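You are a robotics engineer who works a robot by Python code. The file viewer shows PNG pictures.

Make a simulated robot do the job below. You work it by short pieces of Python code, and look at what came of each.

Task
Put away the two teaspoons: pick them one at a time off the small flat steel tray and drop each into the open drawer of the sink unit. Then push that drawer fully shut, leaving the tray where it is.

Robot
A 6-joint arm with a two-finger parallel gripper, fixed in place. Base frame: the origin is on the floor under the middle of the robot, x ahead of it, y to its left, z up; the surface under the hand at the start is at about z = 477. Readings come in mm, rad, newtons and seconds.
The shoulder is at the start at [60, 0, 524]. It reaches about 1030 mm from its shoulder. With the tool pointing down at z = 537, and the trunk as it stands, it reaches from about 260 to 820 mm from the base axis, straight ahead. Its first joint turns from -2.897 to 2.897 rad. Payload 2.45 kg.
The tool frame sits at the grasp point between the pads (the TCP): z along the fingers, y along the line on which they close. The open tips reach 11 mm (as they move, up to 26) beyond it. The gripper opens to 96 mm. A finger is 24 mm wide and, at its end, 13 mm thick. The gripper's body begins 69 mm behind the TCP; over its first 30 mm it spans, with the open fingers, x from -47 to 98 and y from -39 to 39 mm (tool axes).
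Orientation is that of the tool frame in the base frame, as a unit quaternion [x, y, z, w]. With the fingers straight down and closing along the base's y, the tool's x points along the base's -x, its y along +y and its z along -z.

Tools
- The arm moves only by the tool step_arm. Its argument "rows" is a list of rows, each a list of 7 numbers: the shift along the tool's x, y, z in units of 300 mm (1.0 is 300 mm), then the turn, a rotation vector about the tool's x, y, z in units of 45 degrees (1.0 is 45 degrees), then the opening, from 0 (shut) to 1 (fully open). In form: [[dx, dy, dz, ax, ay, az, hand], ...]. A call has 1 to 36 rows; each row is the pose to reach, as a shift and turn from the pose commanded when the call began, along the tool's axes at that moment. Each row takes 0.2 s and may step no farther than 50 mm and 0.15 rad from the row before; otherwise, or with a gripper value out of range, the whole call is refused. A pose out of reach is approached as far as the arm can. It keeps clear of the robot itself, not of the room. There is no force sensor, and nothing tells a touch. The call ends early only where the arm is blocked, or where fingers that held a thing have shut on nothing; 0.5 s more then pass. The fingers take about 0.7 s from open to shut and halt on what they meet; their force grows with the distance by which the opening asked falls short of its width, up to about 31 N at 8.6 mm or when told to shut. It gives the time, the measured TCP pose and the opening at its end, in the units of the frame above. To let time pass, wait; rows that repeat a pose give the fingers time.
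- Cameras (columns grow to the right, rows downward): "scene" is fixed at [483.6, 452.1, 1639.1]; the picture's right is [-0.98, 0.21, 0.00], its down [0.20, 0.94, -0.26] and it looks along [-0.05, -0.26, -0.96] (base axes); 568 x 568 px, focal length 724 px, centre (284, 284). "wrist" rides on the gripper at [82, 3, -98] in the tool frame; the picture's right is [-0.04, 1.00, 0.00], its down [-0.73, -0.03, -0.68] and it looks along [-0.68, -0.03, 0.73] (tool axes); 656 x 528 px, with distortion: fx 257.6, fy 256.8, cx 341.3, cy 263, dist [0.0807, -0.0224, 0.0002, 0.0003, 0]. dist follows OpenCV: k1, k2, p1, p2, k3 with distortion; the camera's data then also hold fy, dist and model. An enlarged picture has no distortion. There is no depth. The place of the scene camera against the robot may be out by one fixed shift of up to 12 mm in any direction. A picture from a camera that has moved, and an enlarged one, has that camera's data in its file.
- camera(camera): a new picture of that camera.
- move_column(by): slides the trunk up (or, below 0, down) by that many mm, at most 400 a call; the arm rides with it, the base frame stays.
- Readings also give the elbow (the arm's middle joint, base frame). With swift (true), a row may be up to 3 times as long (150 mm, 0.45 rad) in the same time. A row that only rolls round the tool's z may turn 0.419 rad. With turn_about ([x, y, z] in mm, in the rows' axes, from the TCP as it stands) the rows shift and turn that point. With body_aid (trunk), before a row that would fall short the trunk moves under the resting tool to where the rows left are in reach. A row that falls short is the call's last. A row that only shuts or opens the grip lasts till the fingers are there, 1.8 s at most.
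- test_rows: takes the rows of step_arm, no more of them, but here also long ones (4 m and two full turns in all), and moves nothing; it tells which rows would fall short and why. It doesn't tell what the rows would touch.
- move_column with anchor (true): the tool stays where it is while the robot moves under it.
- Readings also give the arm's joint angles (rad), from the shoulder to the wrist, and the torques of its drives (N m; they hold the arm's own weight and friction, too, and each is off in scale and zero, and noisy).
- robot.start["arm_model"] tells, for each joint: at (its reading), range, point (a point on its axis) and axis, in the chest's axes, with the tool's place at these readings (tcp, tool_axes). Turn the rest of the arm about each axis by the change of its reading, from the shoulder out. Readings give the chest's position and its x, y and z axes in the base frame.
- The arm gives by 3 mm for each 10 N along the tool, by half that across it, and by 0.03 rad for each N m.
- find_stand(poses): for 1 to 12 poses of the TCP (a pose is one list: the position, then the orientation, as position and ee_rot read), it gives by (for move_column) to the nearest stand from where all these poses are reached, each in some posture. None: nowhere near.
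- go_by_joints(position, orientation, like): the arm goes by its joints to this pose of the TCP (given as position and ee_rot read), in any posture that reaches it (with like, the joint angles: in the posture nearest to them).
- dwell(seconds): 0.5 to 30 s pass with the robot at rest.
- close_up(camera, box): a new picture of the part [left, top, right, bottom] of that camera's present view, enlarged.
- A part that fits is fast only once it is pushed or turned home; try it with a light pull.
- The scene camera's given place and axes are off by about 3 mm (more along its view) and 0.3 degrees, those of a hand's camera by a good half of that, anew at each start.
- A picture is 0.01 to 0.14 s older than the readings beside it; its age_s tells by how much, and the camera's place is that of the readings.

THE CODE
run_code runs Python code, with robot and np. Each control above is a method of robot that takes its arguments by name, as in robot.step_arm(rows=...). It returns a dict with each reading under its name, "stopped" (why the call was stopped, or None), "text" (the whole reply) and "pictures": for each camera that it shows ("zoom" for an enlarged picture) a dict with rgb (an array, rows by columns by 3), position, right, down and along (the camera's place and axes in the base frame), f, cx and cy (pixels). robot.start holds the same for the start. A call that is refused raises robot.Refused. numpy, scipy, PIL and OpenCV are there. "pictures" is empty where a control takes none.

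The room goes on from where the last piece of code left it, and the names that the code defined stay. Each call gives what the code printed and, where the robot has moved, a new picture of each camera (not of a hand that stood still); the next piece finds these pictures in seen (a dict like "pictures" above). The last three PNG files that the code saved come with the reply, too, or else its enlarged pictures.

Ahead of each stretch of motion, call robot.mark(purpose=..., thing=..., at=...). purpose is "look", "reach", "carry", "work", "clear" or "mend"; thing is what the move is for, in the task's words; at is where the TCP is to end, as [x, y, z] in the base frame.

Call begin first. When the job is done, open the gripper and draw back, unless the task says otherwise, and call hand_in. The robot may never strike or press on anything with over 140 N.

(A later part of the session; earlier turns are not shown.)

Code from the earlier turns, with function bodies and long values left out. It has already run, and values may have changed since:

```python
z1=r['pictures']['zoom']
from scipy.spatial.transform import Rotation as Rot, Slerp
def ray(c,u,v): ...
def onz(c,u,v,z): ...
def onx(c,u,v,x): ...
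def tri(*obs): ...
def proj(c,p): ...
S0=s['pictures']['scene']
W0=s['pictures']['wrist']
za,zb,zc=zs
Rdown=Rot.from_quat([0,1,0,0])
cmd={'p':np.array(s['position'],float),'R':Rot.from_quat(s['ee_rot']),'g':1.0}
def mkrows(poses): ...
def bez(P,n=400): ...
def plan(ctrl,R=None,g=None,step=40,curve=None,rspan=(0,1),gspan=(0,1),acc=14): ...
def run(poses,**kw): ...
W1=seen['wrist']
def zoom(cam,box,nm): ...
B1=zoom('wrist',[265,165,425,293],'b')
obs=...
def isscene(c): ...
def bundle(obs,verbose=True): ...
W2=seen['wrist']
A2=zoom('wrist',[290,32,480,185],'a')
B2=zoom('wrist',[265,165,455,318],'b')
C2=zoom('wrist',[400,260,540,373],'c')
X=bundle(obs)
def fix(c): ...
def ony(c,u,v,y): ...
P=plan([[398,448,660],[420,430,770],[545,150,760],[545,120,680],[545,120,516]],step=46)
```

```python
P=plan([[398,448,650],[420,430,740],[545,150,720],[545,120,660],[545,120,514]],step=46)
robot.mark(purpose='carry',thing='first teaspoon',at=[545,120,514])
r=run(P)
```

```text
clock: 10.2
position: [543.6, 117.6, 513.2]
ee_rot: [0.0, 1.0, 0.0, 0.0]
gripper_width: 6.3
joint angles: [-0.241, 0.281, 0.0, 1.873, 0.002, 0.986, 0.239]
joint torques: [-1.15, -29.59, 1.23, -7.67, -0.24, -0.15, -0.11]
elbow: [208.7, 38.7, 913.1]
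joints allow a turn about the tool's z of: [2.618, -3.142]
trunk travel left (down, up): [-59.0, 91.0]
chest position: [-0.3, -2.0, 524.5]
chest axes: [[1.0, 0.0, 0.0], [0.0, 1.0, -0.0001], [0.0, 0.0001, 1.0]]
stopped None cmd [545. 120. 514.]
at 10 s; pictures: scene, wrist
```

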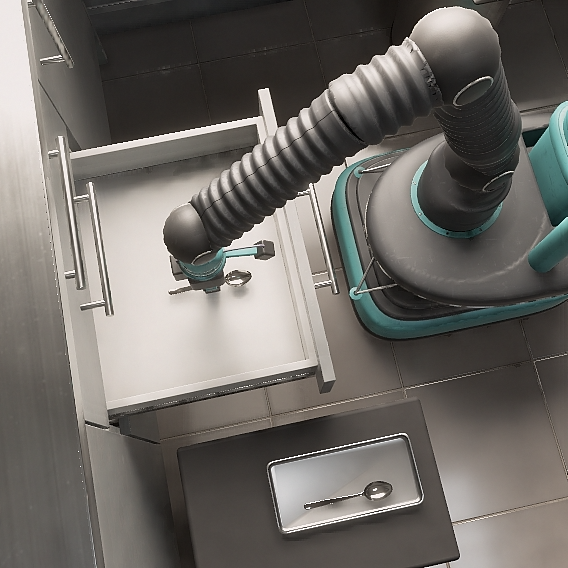

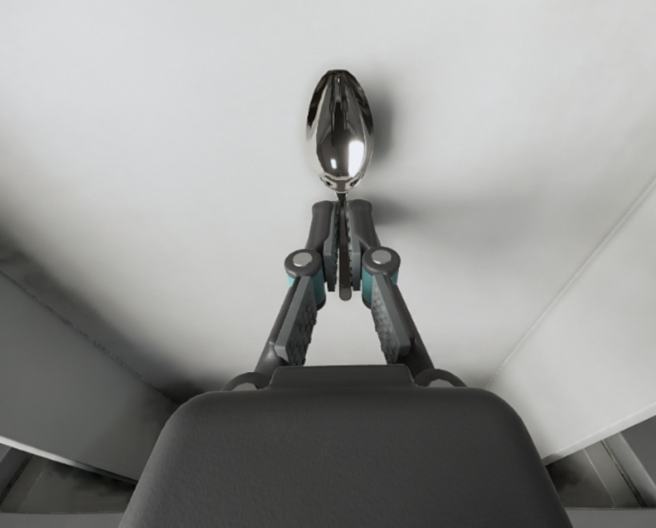

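```python
print('tray +y rim',onz(fix(z1),300,406,478).round(1),'foot',onz(fix(z1),297,386,464).round(1))
robot.mark(purpose='clear',thing='first teaspoon',at=[545,120,514])
r=run([(cmd['p'],Rdown,21/96)])
P=plan([[545,120,660],[545,150,710],[410,480,730],[398,492,630],[398,492,500]],step=46)
print([tuple(p[0].round(0)) for p in P][4:12])
robot.mark(purpose='reach',thing='second teaspoon',at=[398,492,500])
r=run(P)
G2=zoom('wrist',[255,50,455,310],'a')
```

```text
tray +y rim [403.7 524.2 478. ] foot [402.1 516.3 464. ]
clock: 11.0
position: [543.4, 120.2, 513.9]
ee_rot: [0.001, 1.0, 0.0, 0.0]
gripper_width: 20.9
joint angles: [-0.241, 0.281, 0.0, 1.871, 0.002, 0.986, 0.241]
joint torques: [-0.26, -29.77, 1.39, -6.79, -0.2, -0.05, -0.24]
elbow: [208.0, 37.2, 913.3]
joints allow a turn about the tool's z of: [2.618, -3.142]
trunk travel left (down, up): [-59.0, 91.0]
chest position: [-0.3, -2.0, 524.5]
chest axes: [[1.0, 0.0, -0.0001], [0.0, 1.0, -0.0001], [0.0001, 0.0001, 1.0]]
stopped None cmd [545. 120. 514.]
[(np.float64(523.0), np.float64(188.0), np.float64(659.0)), (np.float64(508.0), np.float64(228.0), np.float64(674.0)), (np.float64(492.0), np.float64(270.0), np.float64(682.0)), (np.float64(475.0), np.float64(312.0), np.float64(683.0)), (np.float64(458.0), np.float64(353.0), np.float64(679.0)), (np.float64(442.0), np.float64(394.0), np.float64(669.0)), (np.float64(426.0), np.float64(432.0), np.float64(650.0)), (np.float64(412.0), np.float64(463.0), np.float64(621.0))]
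clock: 14.6
position: [397.1, 492.2, 502.6]
ee_rot: [0.001, 1.0, 0.0, 0.0]
gripper_width: 20.9
joint angles: [-0.97, 0.51, 0.0, 1.546, 0.0, 1.082, 0.97]
joint torques: [-1.23, -39.63, 1.12, -7.25, -0.27, -0.14, -0.19]
elbow: [194.9, 196.3, 868.2]
joints allow a turn about the tool's z of: [1.92, -3.84]
trunk travel left (down, up): [-59.0, 91.0]
chest position: [-0.3, -1.9, 524.5]
chest axes: [[1.0, 0.0, -0.0001], [0.0, 1.0, -0.0003], [0.0001, 0.0003, 1.0]]
stopped None cmd [398. 492. 500.]
at 15 s; pictures: scene, wrist, a.png
```

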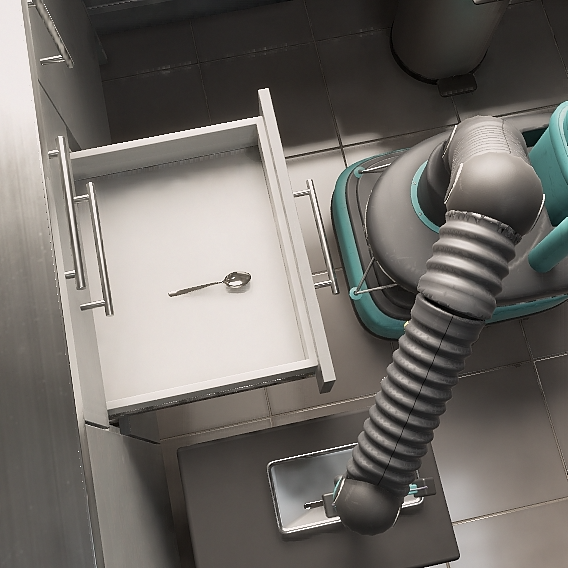

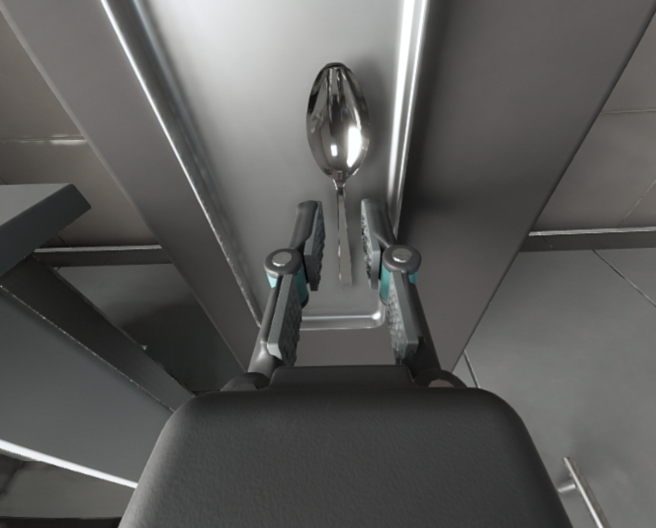

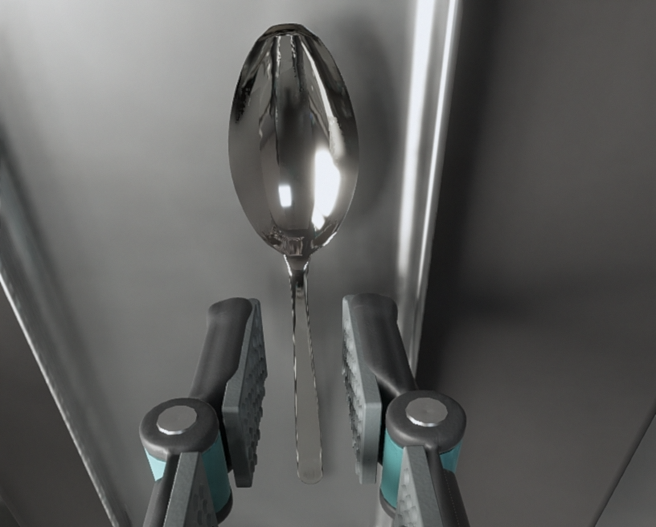

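```python
print(onz(G2,303,330,472).round(1),'wall foot',onz(G2,398,280,464).round(1))
robot.mark(purpose='reach',thing='second teaspoon',at=[398,491,489.7])
P=plan([[398,491,489.7]],acc=7)
P.append((P[-1][0],Rdown,0.0))
r=run(P)
G2=zoom('wrist',[255,50,455,310],'a')
```

```text
[396.8 491.7 472. ] wall foot [387.1 518.1 464. ]
clock: 16.1
position: [397.6, 491.4, 493.4]
ee_rot: [0.001, 1.0, 0.0, 0.0]
gripper_width: 6.8
joint angles: [-0.97, 0.518, 0.0, 1.564, 0.0, 1.058, 0.97]
joint torques: [-0.95, -39.16, 2.03, -7.1, -0.27, -0.09, -0.15]
elbow: [197.1, 195.9, 866.1]
joints allow a turn about the tool's z of: [1.92, -3.84]
trunk travel left (down, up): [-59.0, 91.0]
chest position: [-0.3, -1.9, 524.5]
chest axes: [[1.0, 0.0, -0.0001], [0.0, 1.0, -0.0003], [0.0001, 0.0003, 1.0]]
stopped None cmd [398.  491.  489.7]
at 16 s; pictures: scene, wrist, a.png
```

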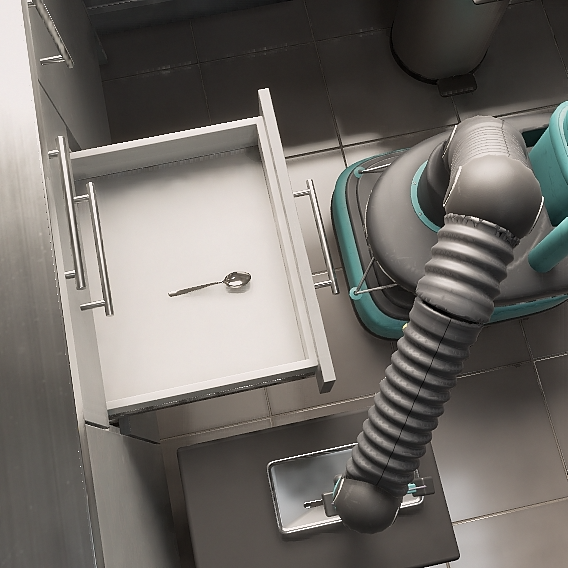

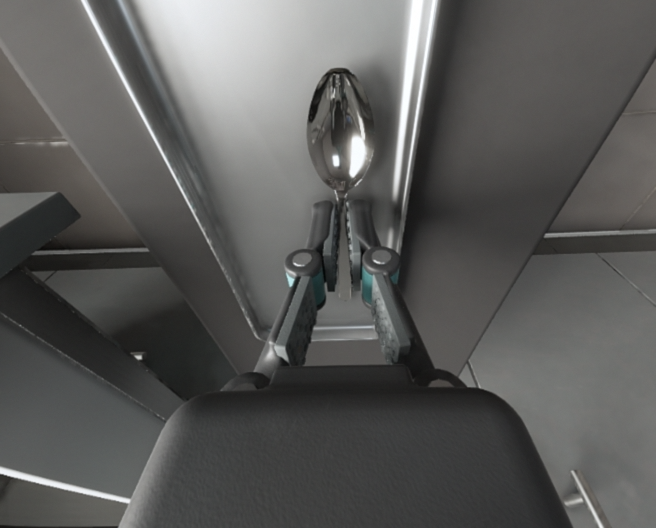

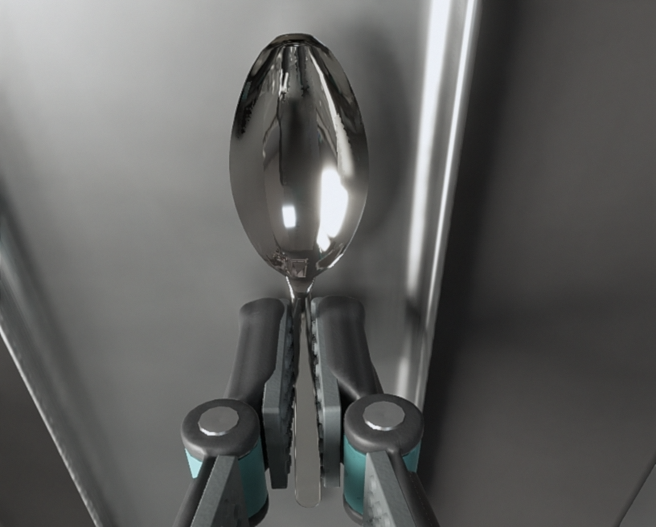

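```python
P=plan([[398,491,630],[420,470,730],[545,200,720],[545,180,650],[545,180,514]],step=44,acc=12)
print([p[0].round(0).tolist() for p in P])
robot.mark(purpose='carry',thing='second teaspoon',at=[545,180,514])
r=run(P)
```

```text
[[398.0, 491.0, 502.0], [399.0, 490.0, 525.0], [401.0, 486.0, 561.0], [409.0, 474.0, 602.0], [421.0, 451.0, 636.0], [438.0, 419.0, 661.0], [456.0, 383.0, 677.0], [474.0, 344.0, 684.0], [493.0, 305.0, 683.0], [510.0, 266.0, 674.0], [526.0, 230.0, 655.0], [537.0, 202.0, 625.0], [543.0, 186.0, 585.0], [545.0, 181.0, 550.0], [545.0, 180.0, 526.0], [545.0, 180.0, 514.0]]
clock: 19.7
position: [544.8, 179.7, 515.4]
ee_rot: [0.0, 1.0, 0.0, 0.0]
gripper_width: 6.8
joint angles: [-0.354, 0.321, 0.0, 1.808, 0.002, 1.011, 0.354]
joint torques: [-1.09, -31.5, 1.49, -6.9, -0.23, -0.13, -0.21]
elbow: [216.8, 58.0, 908.7]
joints allow a turn about the tool's z of: [2.618, -3.316]
trunk travel left (down, up): [-59.0, 91.0]
chest position: [-0.3, -2.0, 524.5]
chest axes: [[1.0, 0.0, -0.0001], [0.0, 1.0, -0.0002], [0.0001, 0.0002, 1.0]]
stopped None cmd [545. 180. 514.]
at 20 s; pictures: scene, wrist
```

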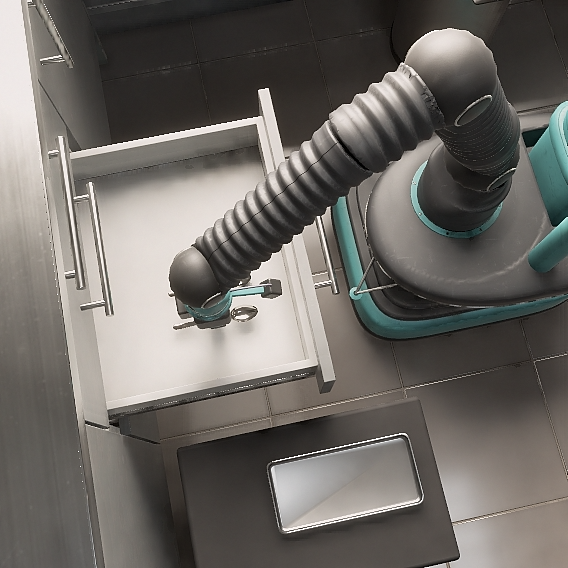

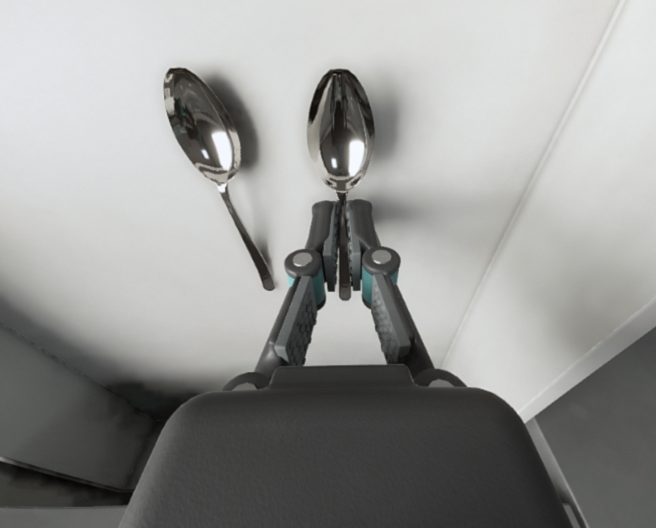

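```python
D1=zoom('scene',[65,370,160,465],'a')
def tilt(a): return Rot.from_euler('y',-a,degrees=True)*Rdown
print(tilt(30).apply([0,0,1]))
corner=np.array([-11,0,25.5])
def tcp_for(c,a): return np.array(c,float)-tilt(a).apply(corner)
p0=tcp_for([372,95,556],28)
P=plan([[545,180,640],[480,150,710],[340,95,690],[p0[0]-6,95,630],p0],R=tilt(28),g=0,step=44,rspan=(0.25,0.95))
for p in P: print(p[0].round(0),(p[0]+p[1].apply(corner)).round(0),(p[0]+p[1].apply([105,0,-69])).round(0))
push=[(tcp_for([x,95,556],a),tilt(a),0) for x,a in zip(np.linspace(372,722,11)[1:],np.linspace(28,62,11)[1:])]
print(robot.test_rows(rows=mkrows(P+push))['text'])
```

```text
[ 0.5        0.        -0.8660254]
[545. 180. 528.] [556. 180. 502.] [440. 180. 597.]
[542. 179. 555.] [553. 179. 529.] [437. 179. 624.]
[531. 174. 594.] [542. 174. 568.] [426. 174. 663.]
[510. 165. 629.] [522. 165. 604.] [401. 165. 692.]
[479. 151. 655.] [493. 151. 631.] [366. 151. 709.]
[442. 136. 668.] [458. 136. 646.] [324. 136. 714.]
[402. 119. 667.] [420. 119. 646.] [282. 119. 703.]
[368. 105. 649.] [387. 105. 629.] [245. 105. 675.]
[350.  96. 614.] [371.  96. 596.] [225.  96. 631.]
[349.  95. 587.] [371.  95. 570.] [224.  95. 599.]
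[350.  95. 573.] [372.  95. 556.] [225.  95. 585.]
every row is in reach
at 20 s; pictures: scene, wrist, a.png
```

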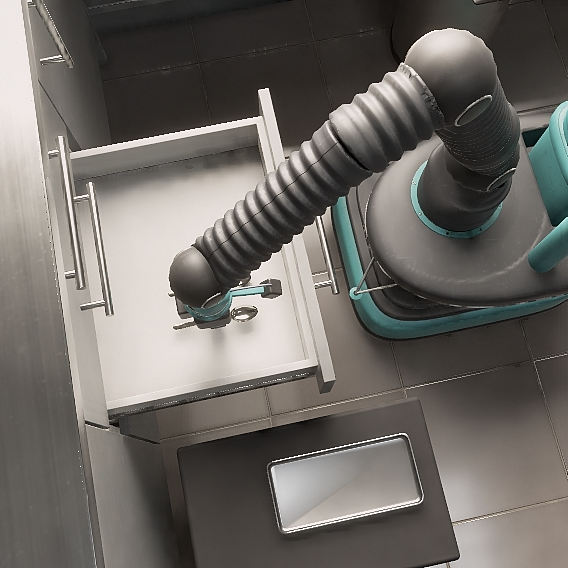

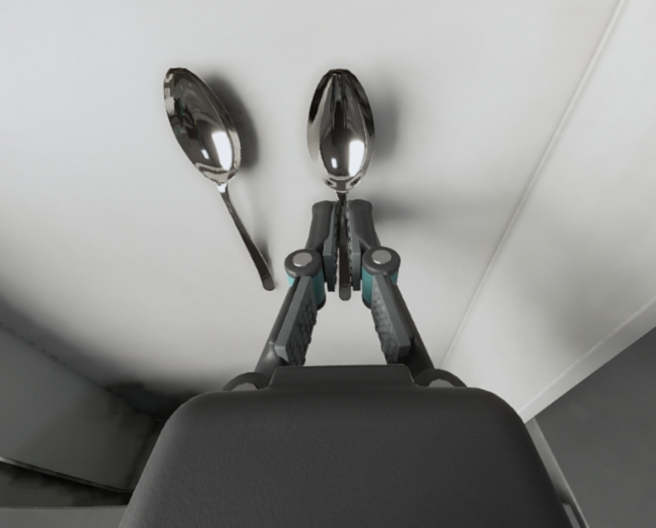

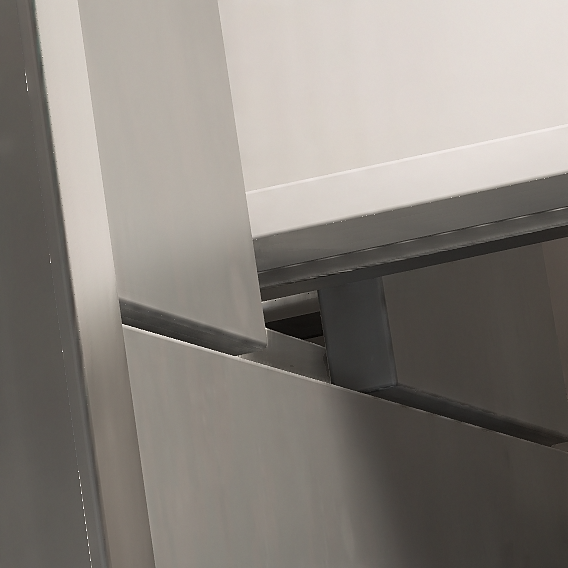

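```python
print('upper front corner',onz(fix(D1),267,345,588).round(1),'lower',onz(fix(D1),396,385,440).round(1),'open',onz(fix(zc),366,440,584).round(1))
robot.mark(purpose='clear',thing='second teaspoon',at=[545,180,514])
r=run([(cmd['p'],Rdown,21/96)])
p0=tcp_for([372,95,556],28)
P=plan([[545,180,650],[480,150,710],[335,95,700],[p0[0]-10,95,635],p0],R=tilt(28),g=0,step=40,rspan=(0.25,0.95),gspan=(0.3,0.7))
t=robot.test_rows(rows=mkrows(P))['text'];print(t)
if t.startswith('every row'):
    robot.mark(purpose='reach',thing='open drawer',at=p0.round(1).tolist())
    r=run(P)
```

```text
upper front corner [717.1 326.6 588. ] lower [716.7 326.6 440. ] open [387.  325.3 584. ]
clock: 20.4
position: [544.9, 179.9, 515.2]
ee_rot: [0.0, 1.0, 0.0, 0.0]
gripper_width: 20.6
joint angles: [-0.354, 0.321, 0.0, 1.808, 0.002, 1.011, 0.354]
joint torques: [-0.87, -31.83, 1.36, -7.24, -0.3, 0.02, -0.11]
elbow: [216.8, 58.0, 908.7]
joints allow a turn about the tool's z of: [2.618, -3.316]
trunk travel left (down, up): [-59.0, 91.0]
chest position: [-0.3, -2.0, 524.5]
chest axes: [[1.0, 0.0, -0.0001], [0.0, 1.0, -0.0002], [0.0001, 0.0002, 1.0]]
stopped None cmd [545. 180. 514.]
every row is in reach
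clock: 23.3
position: [351.2, 95.9, 573.5]
ee_rot: [0.0, 0.97, 0.003, 0.242]
gripper_width: 0.0
joint angles: [-0.469, -0.461, 0.0, 2.522, -0.344, 0.667, 0.696]
joint torques: [-0.25, -2.43, 1.02, -8.66, -0.37, -0.61, -0.25]
elbow: [-73.0, -65.3, 916.3]
joints allow a turn about the tool's z of: [2.269, -3.665]
trunk travel left (down, up): [-59.0, 91.0]
chest position: [-0.3, -2.1, 524.5]
chest axes: [[1.0, 0.0, 0.0], [0.0, 1.0, -0.0001], [0.0, 0.0001, 1.0]]
stopped None cmd [350.3  95.  573.4]
at 23 s; pictures: scene, wrist
```

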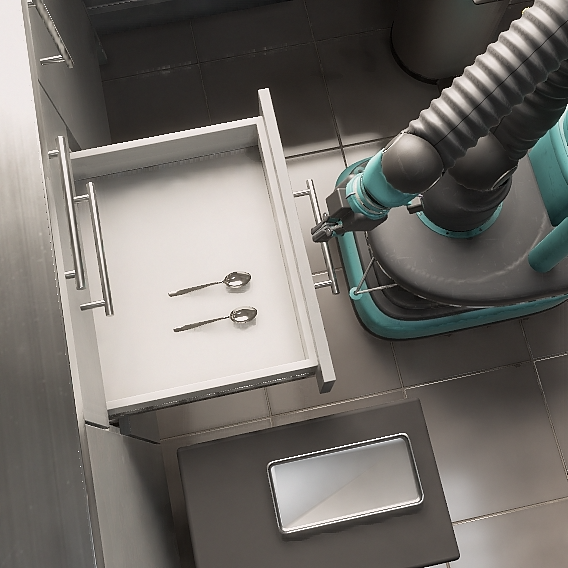

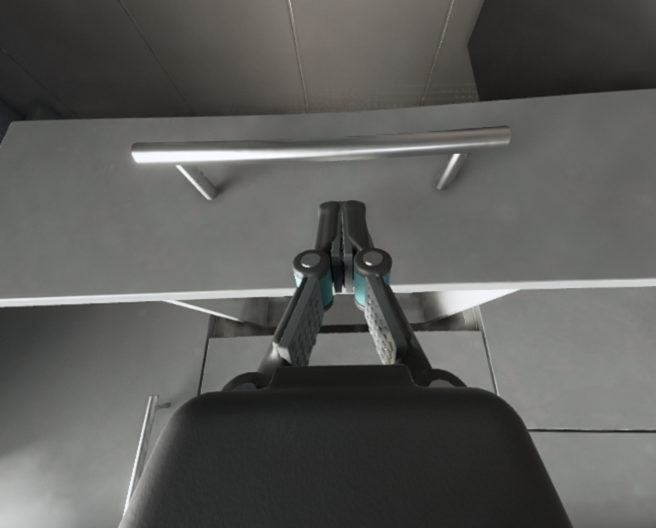

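```python
st=np.array([6,7,8,12,17,22,25,25,25,25,25,25,25,24,22,18,14,9],float)
xs=372+np.cumsum(st)*(708-372)/st.sum()
P=[(tcp_for([x,95,556],a),tilt(a),0) for x,a in zip(xs,np.interp(xs,[385,660],[28,62]))]
t=robot.test_rows(rows=mkrows(P))['text'];print(t)
if t.startswith('every row'):
    robot.mark(purpose='work',thing='drawer',at=P[-1][0].round(1).tolist())
    r=run(P)
    D2=zoom('scene',[65,370,160,465],'a')
    D3=zoom('scene',[50,170,220,340],'b')
```

```text
every row is in reach
clock: 27.3
position: [678.6, 93.7, 560.1]
ee_rot: [0.0, 0.857, 0.0, 0.515]
gripper_width: 0.0
joint angles: [-0.22, 0.251, 0.0, 2.138, -2.583, 0.372, 2.717]
joint torques: [-0.37, -29.28, 1.29, -6.88, -0.53, 1.14, -0.19]
elbow: [199.5, 30.8, 916.7]
joints allow a turn about the tool's z of: [0.175, -5.76]
trunk travel left (down, up): [-59.0, 91.0]
chest position: [-0.2, -2.0, 524.5]
chest axes: [[1.0, 0.0, -0.0001], [0.0, 1.0, -0.0001], [0.0001, 0.0001, 1.0]]
stopped None cmd [680.3  95.  558.3]
at 27 s; pictures: scene, wrist, a.png, b.png
```

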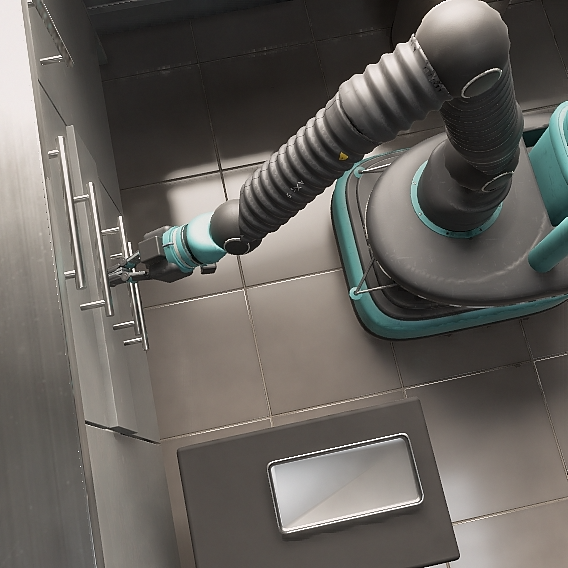

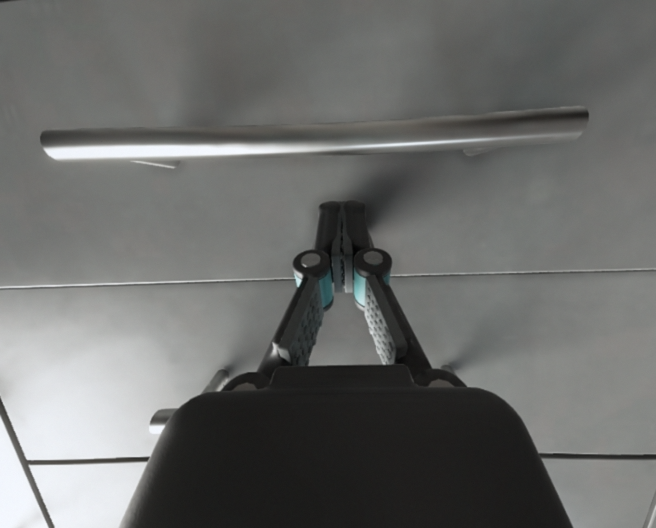

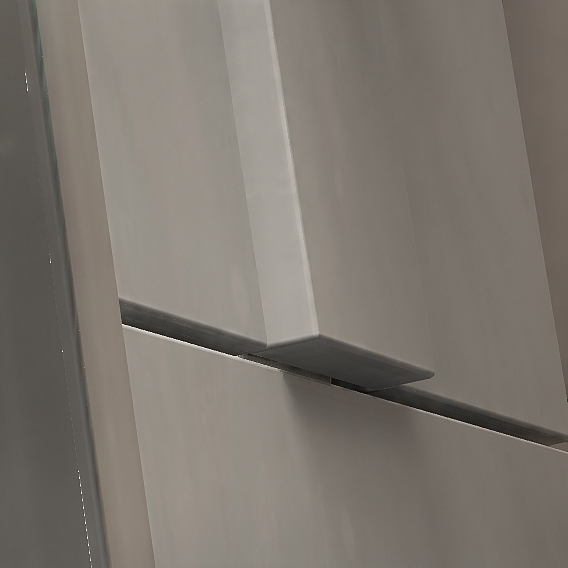

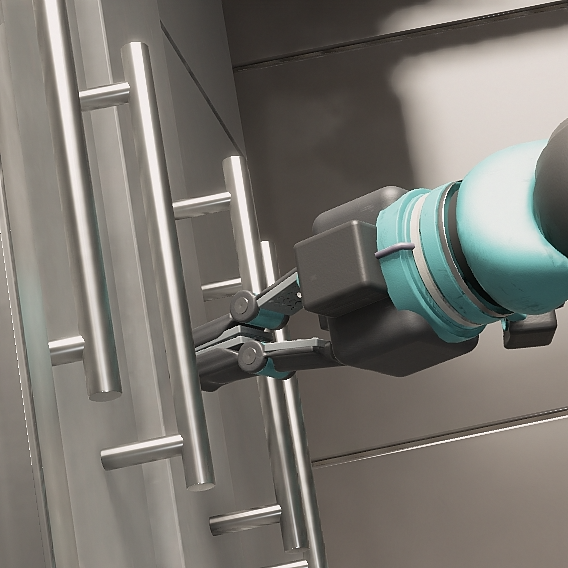

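```python
xf=onz(fix(D2),318,335,584)[0];rem=717.0-xf;print(xf,rem)
d=rem+4
P=[(cmd['p']+[d*f,0,0],cmd['R'],0) for f in (0.35,0.65,0.87,1)]
print(robot.test_rows(rows=mkrows(P))['text'])
robot.mark(purpose='work',thing='drawer',at=P[-1][0].round(1).tolist())
r=run(P)
D2=zoom('scene',[65,370,160,465],'a')
```

```text
705.6904288172634 11.30957118273659
every row is in reach
clock: 28.3
position: [690.5, 95.0, 560.5]
ee_rot: [0.001, 0.858, -0.001, 0.514]
gripper_width: 0.0
joint angles: [-0.215, 0.274, 0.0, 2.105, -2.576, 0.36, 2.707]
joint torques: [-2.43, -27.68, 0.7, -11.22, -0.86, 1.94, -0.26]
elbow: [208.5, 33.6, 912.9]
joints allow a turn about the tool's z of: [0.349, -5.76]
trunk travel left (down, up): [-59.0, 91.0]
chest position: [-0.6, -2.1, 524.5]
chest axes: [[1.0, -0.0001, 0.0005], [0.0001, 1.0, 0.0], [-0.0005, 0.0, 1.0]]
stopped None cmd [695.6  95.  558.3]
at 28 s; pictures: scene, wrist, a.png
```

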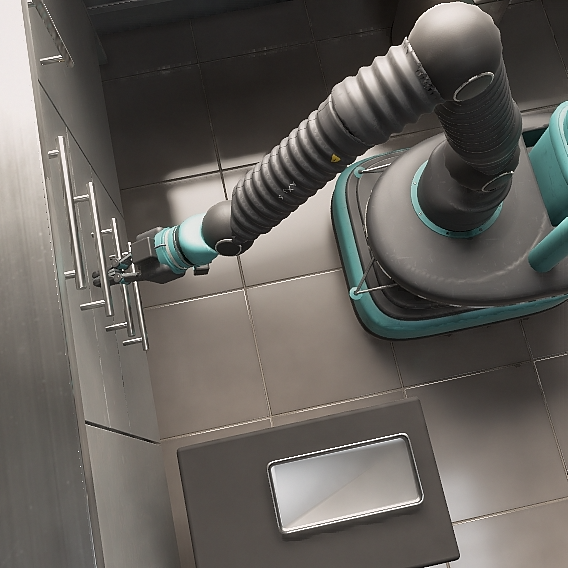

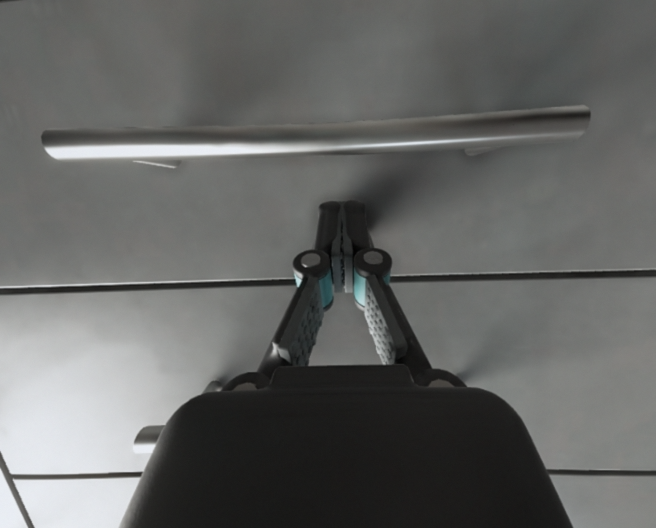

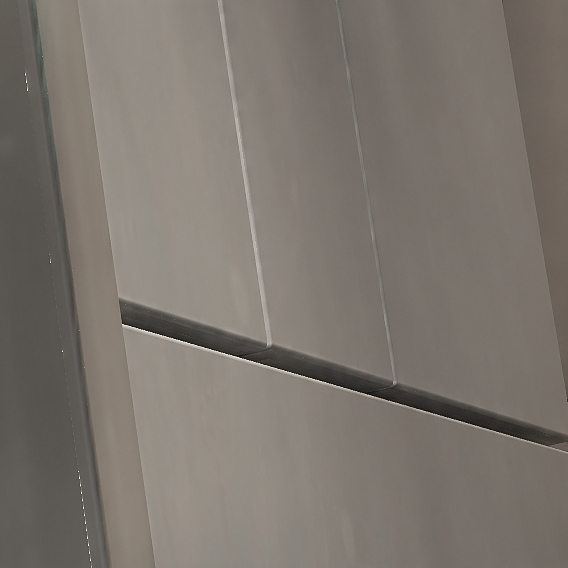

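```python
tgt=cmd['p']+[-110,0,25]
P=plan([tgt],g=1.0,gspan=(0.15,1),step=30)
print(robot.test_rows(rows=mkrows(P))['text'])
robot.mark(purpose='clear',thing='drawer',at=tgt.round(1).tolist())
r=run(P)
D2=zoom('scene',[65,370,160,465],'a')
T=zoom('scene',[260,398,430,568],'b')
```

```text
every row is in reach
clock: 29.8
position: [584.3, 96.4, 585.1]
ee_rot: [0.001, 0.858, 0.0, 0.514]
gripper_width: 96.1
joint angles: [-0.286, 0.021, 0.0, 2.36, -2.429, 0.391, 2.608]
joint torques: [-0.47, -19.77, 1.74, -7.28, -0.43, 1.12, -0.22]
elbow: [105.8, 12.5, 940.7]
joints allow a turn about the tool's z of: [0.349, -5.585]
trunk travel left (down, up): [-59.0, 91.0]
chest position: [-0.2, -2.0, 524.5]
chest axes: [[1.0, 0.0, -0.0001], [0.0, 1.0, -0.0001], [0.0001, 0.0001, 1.0]]
stopped None cmd [585.6  95.  583.3]
at 30 s; pictures: scene, wrist, a.png, b.png
```

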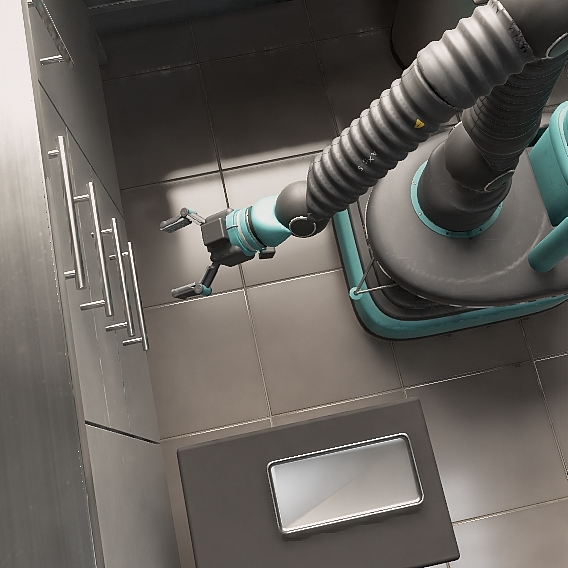

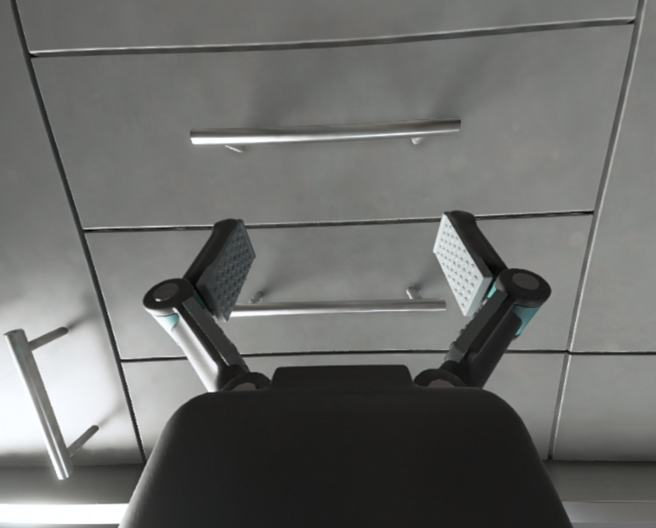

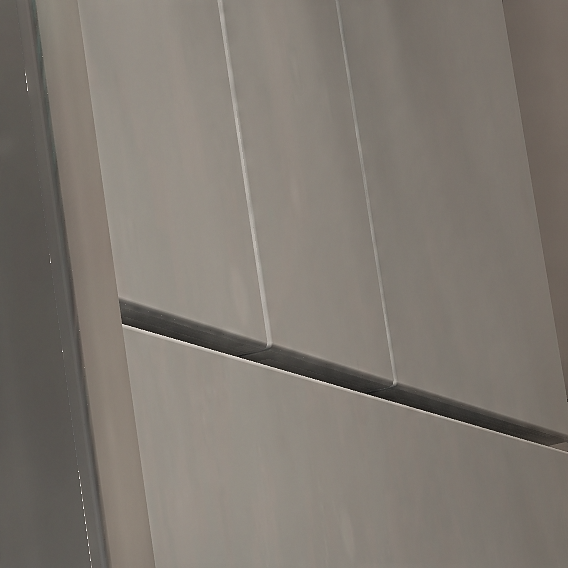

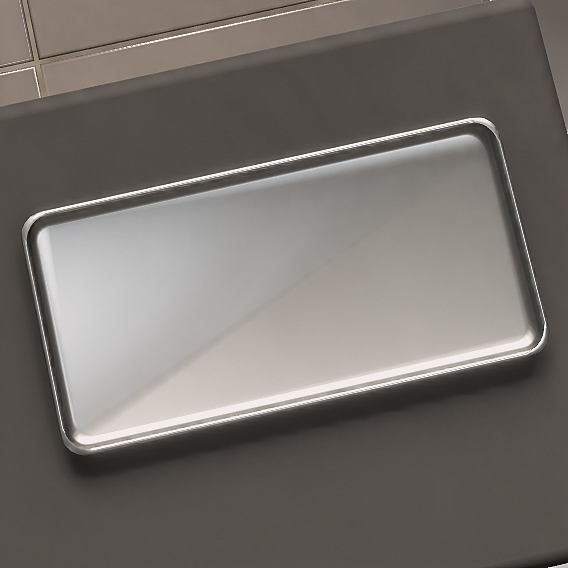

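Request:
hand_in()

```text
Handed in.
```

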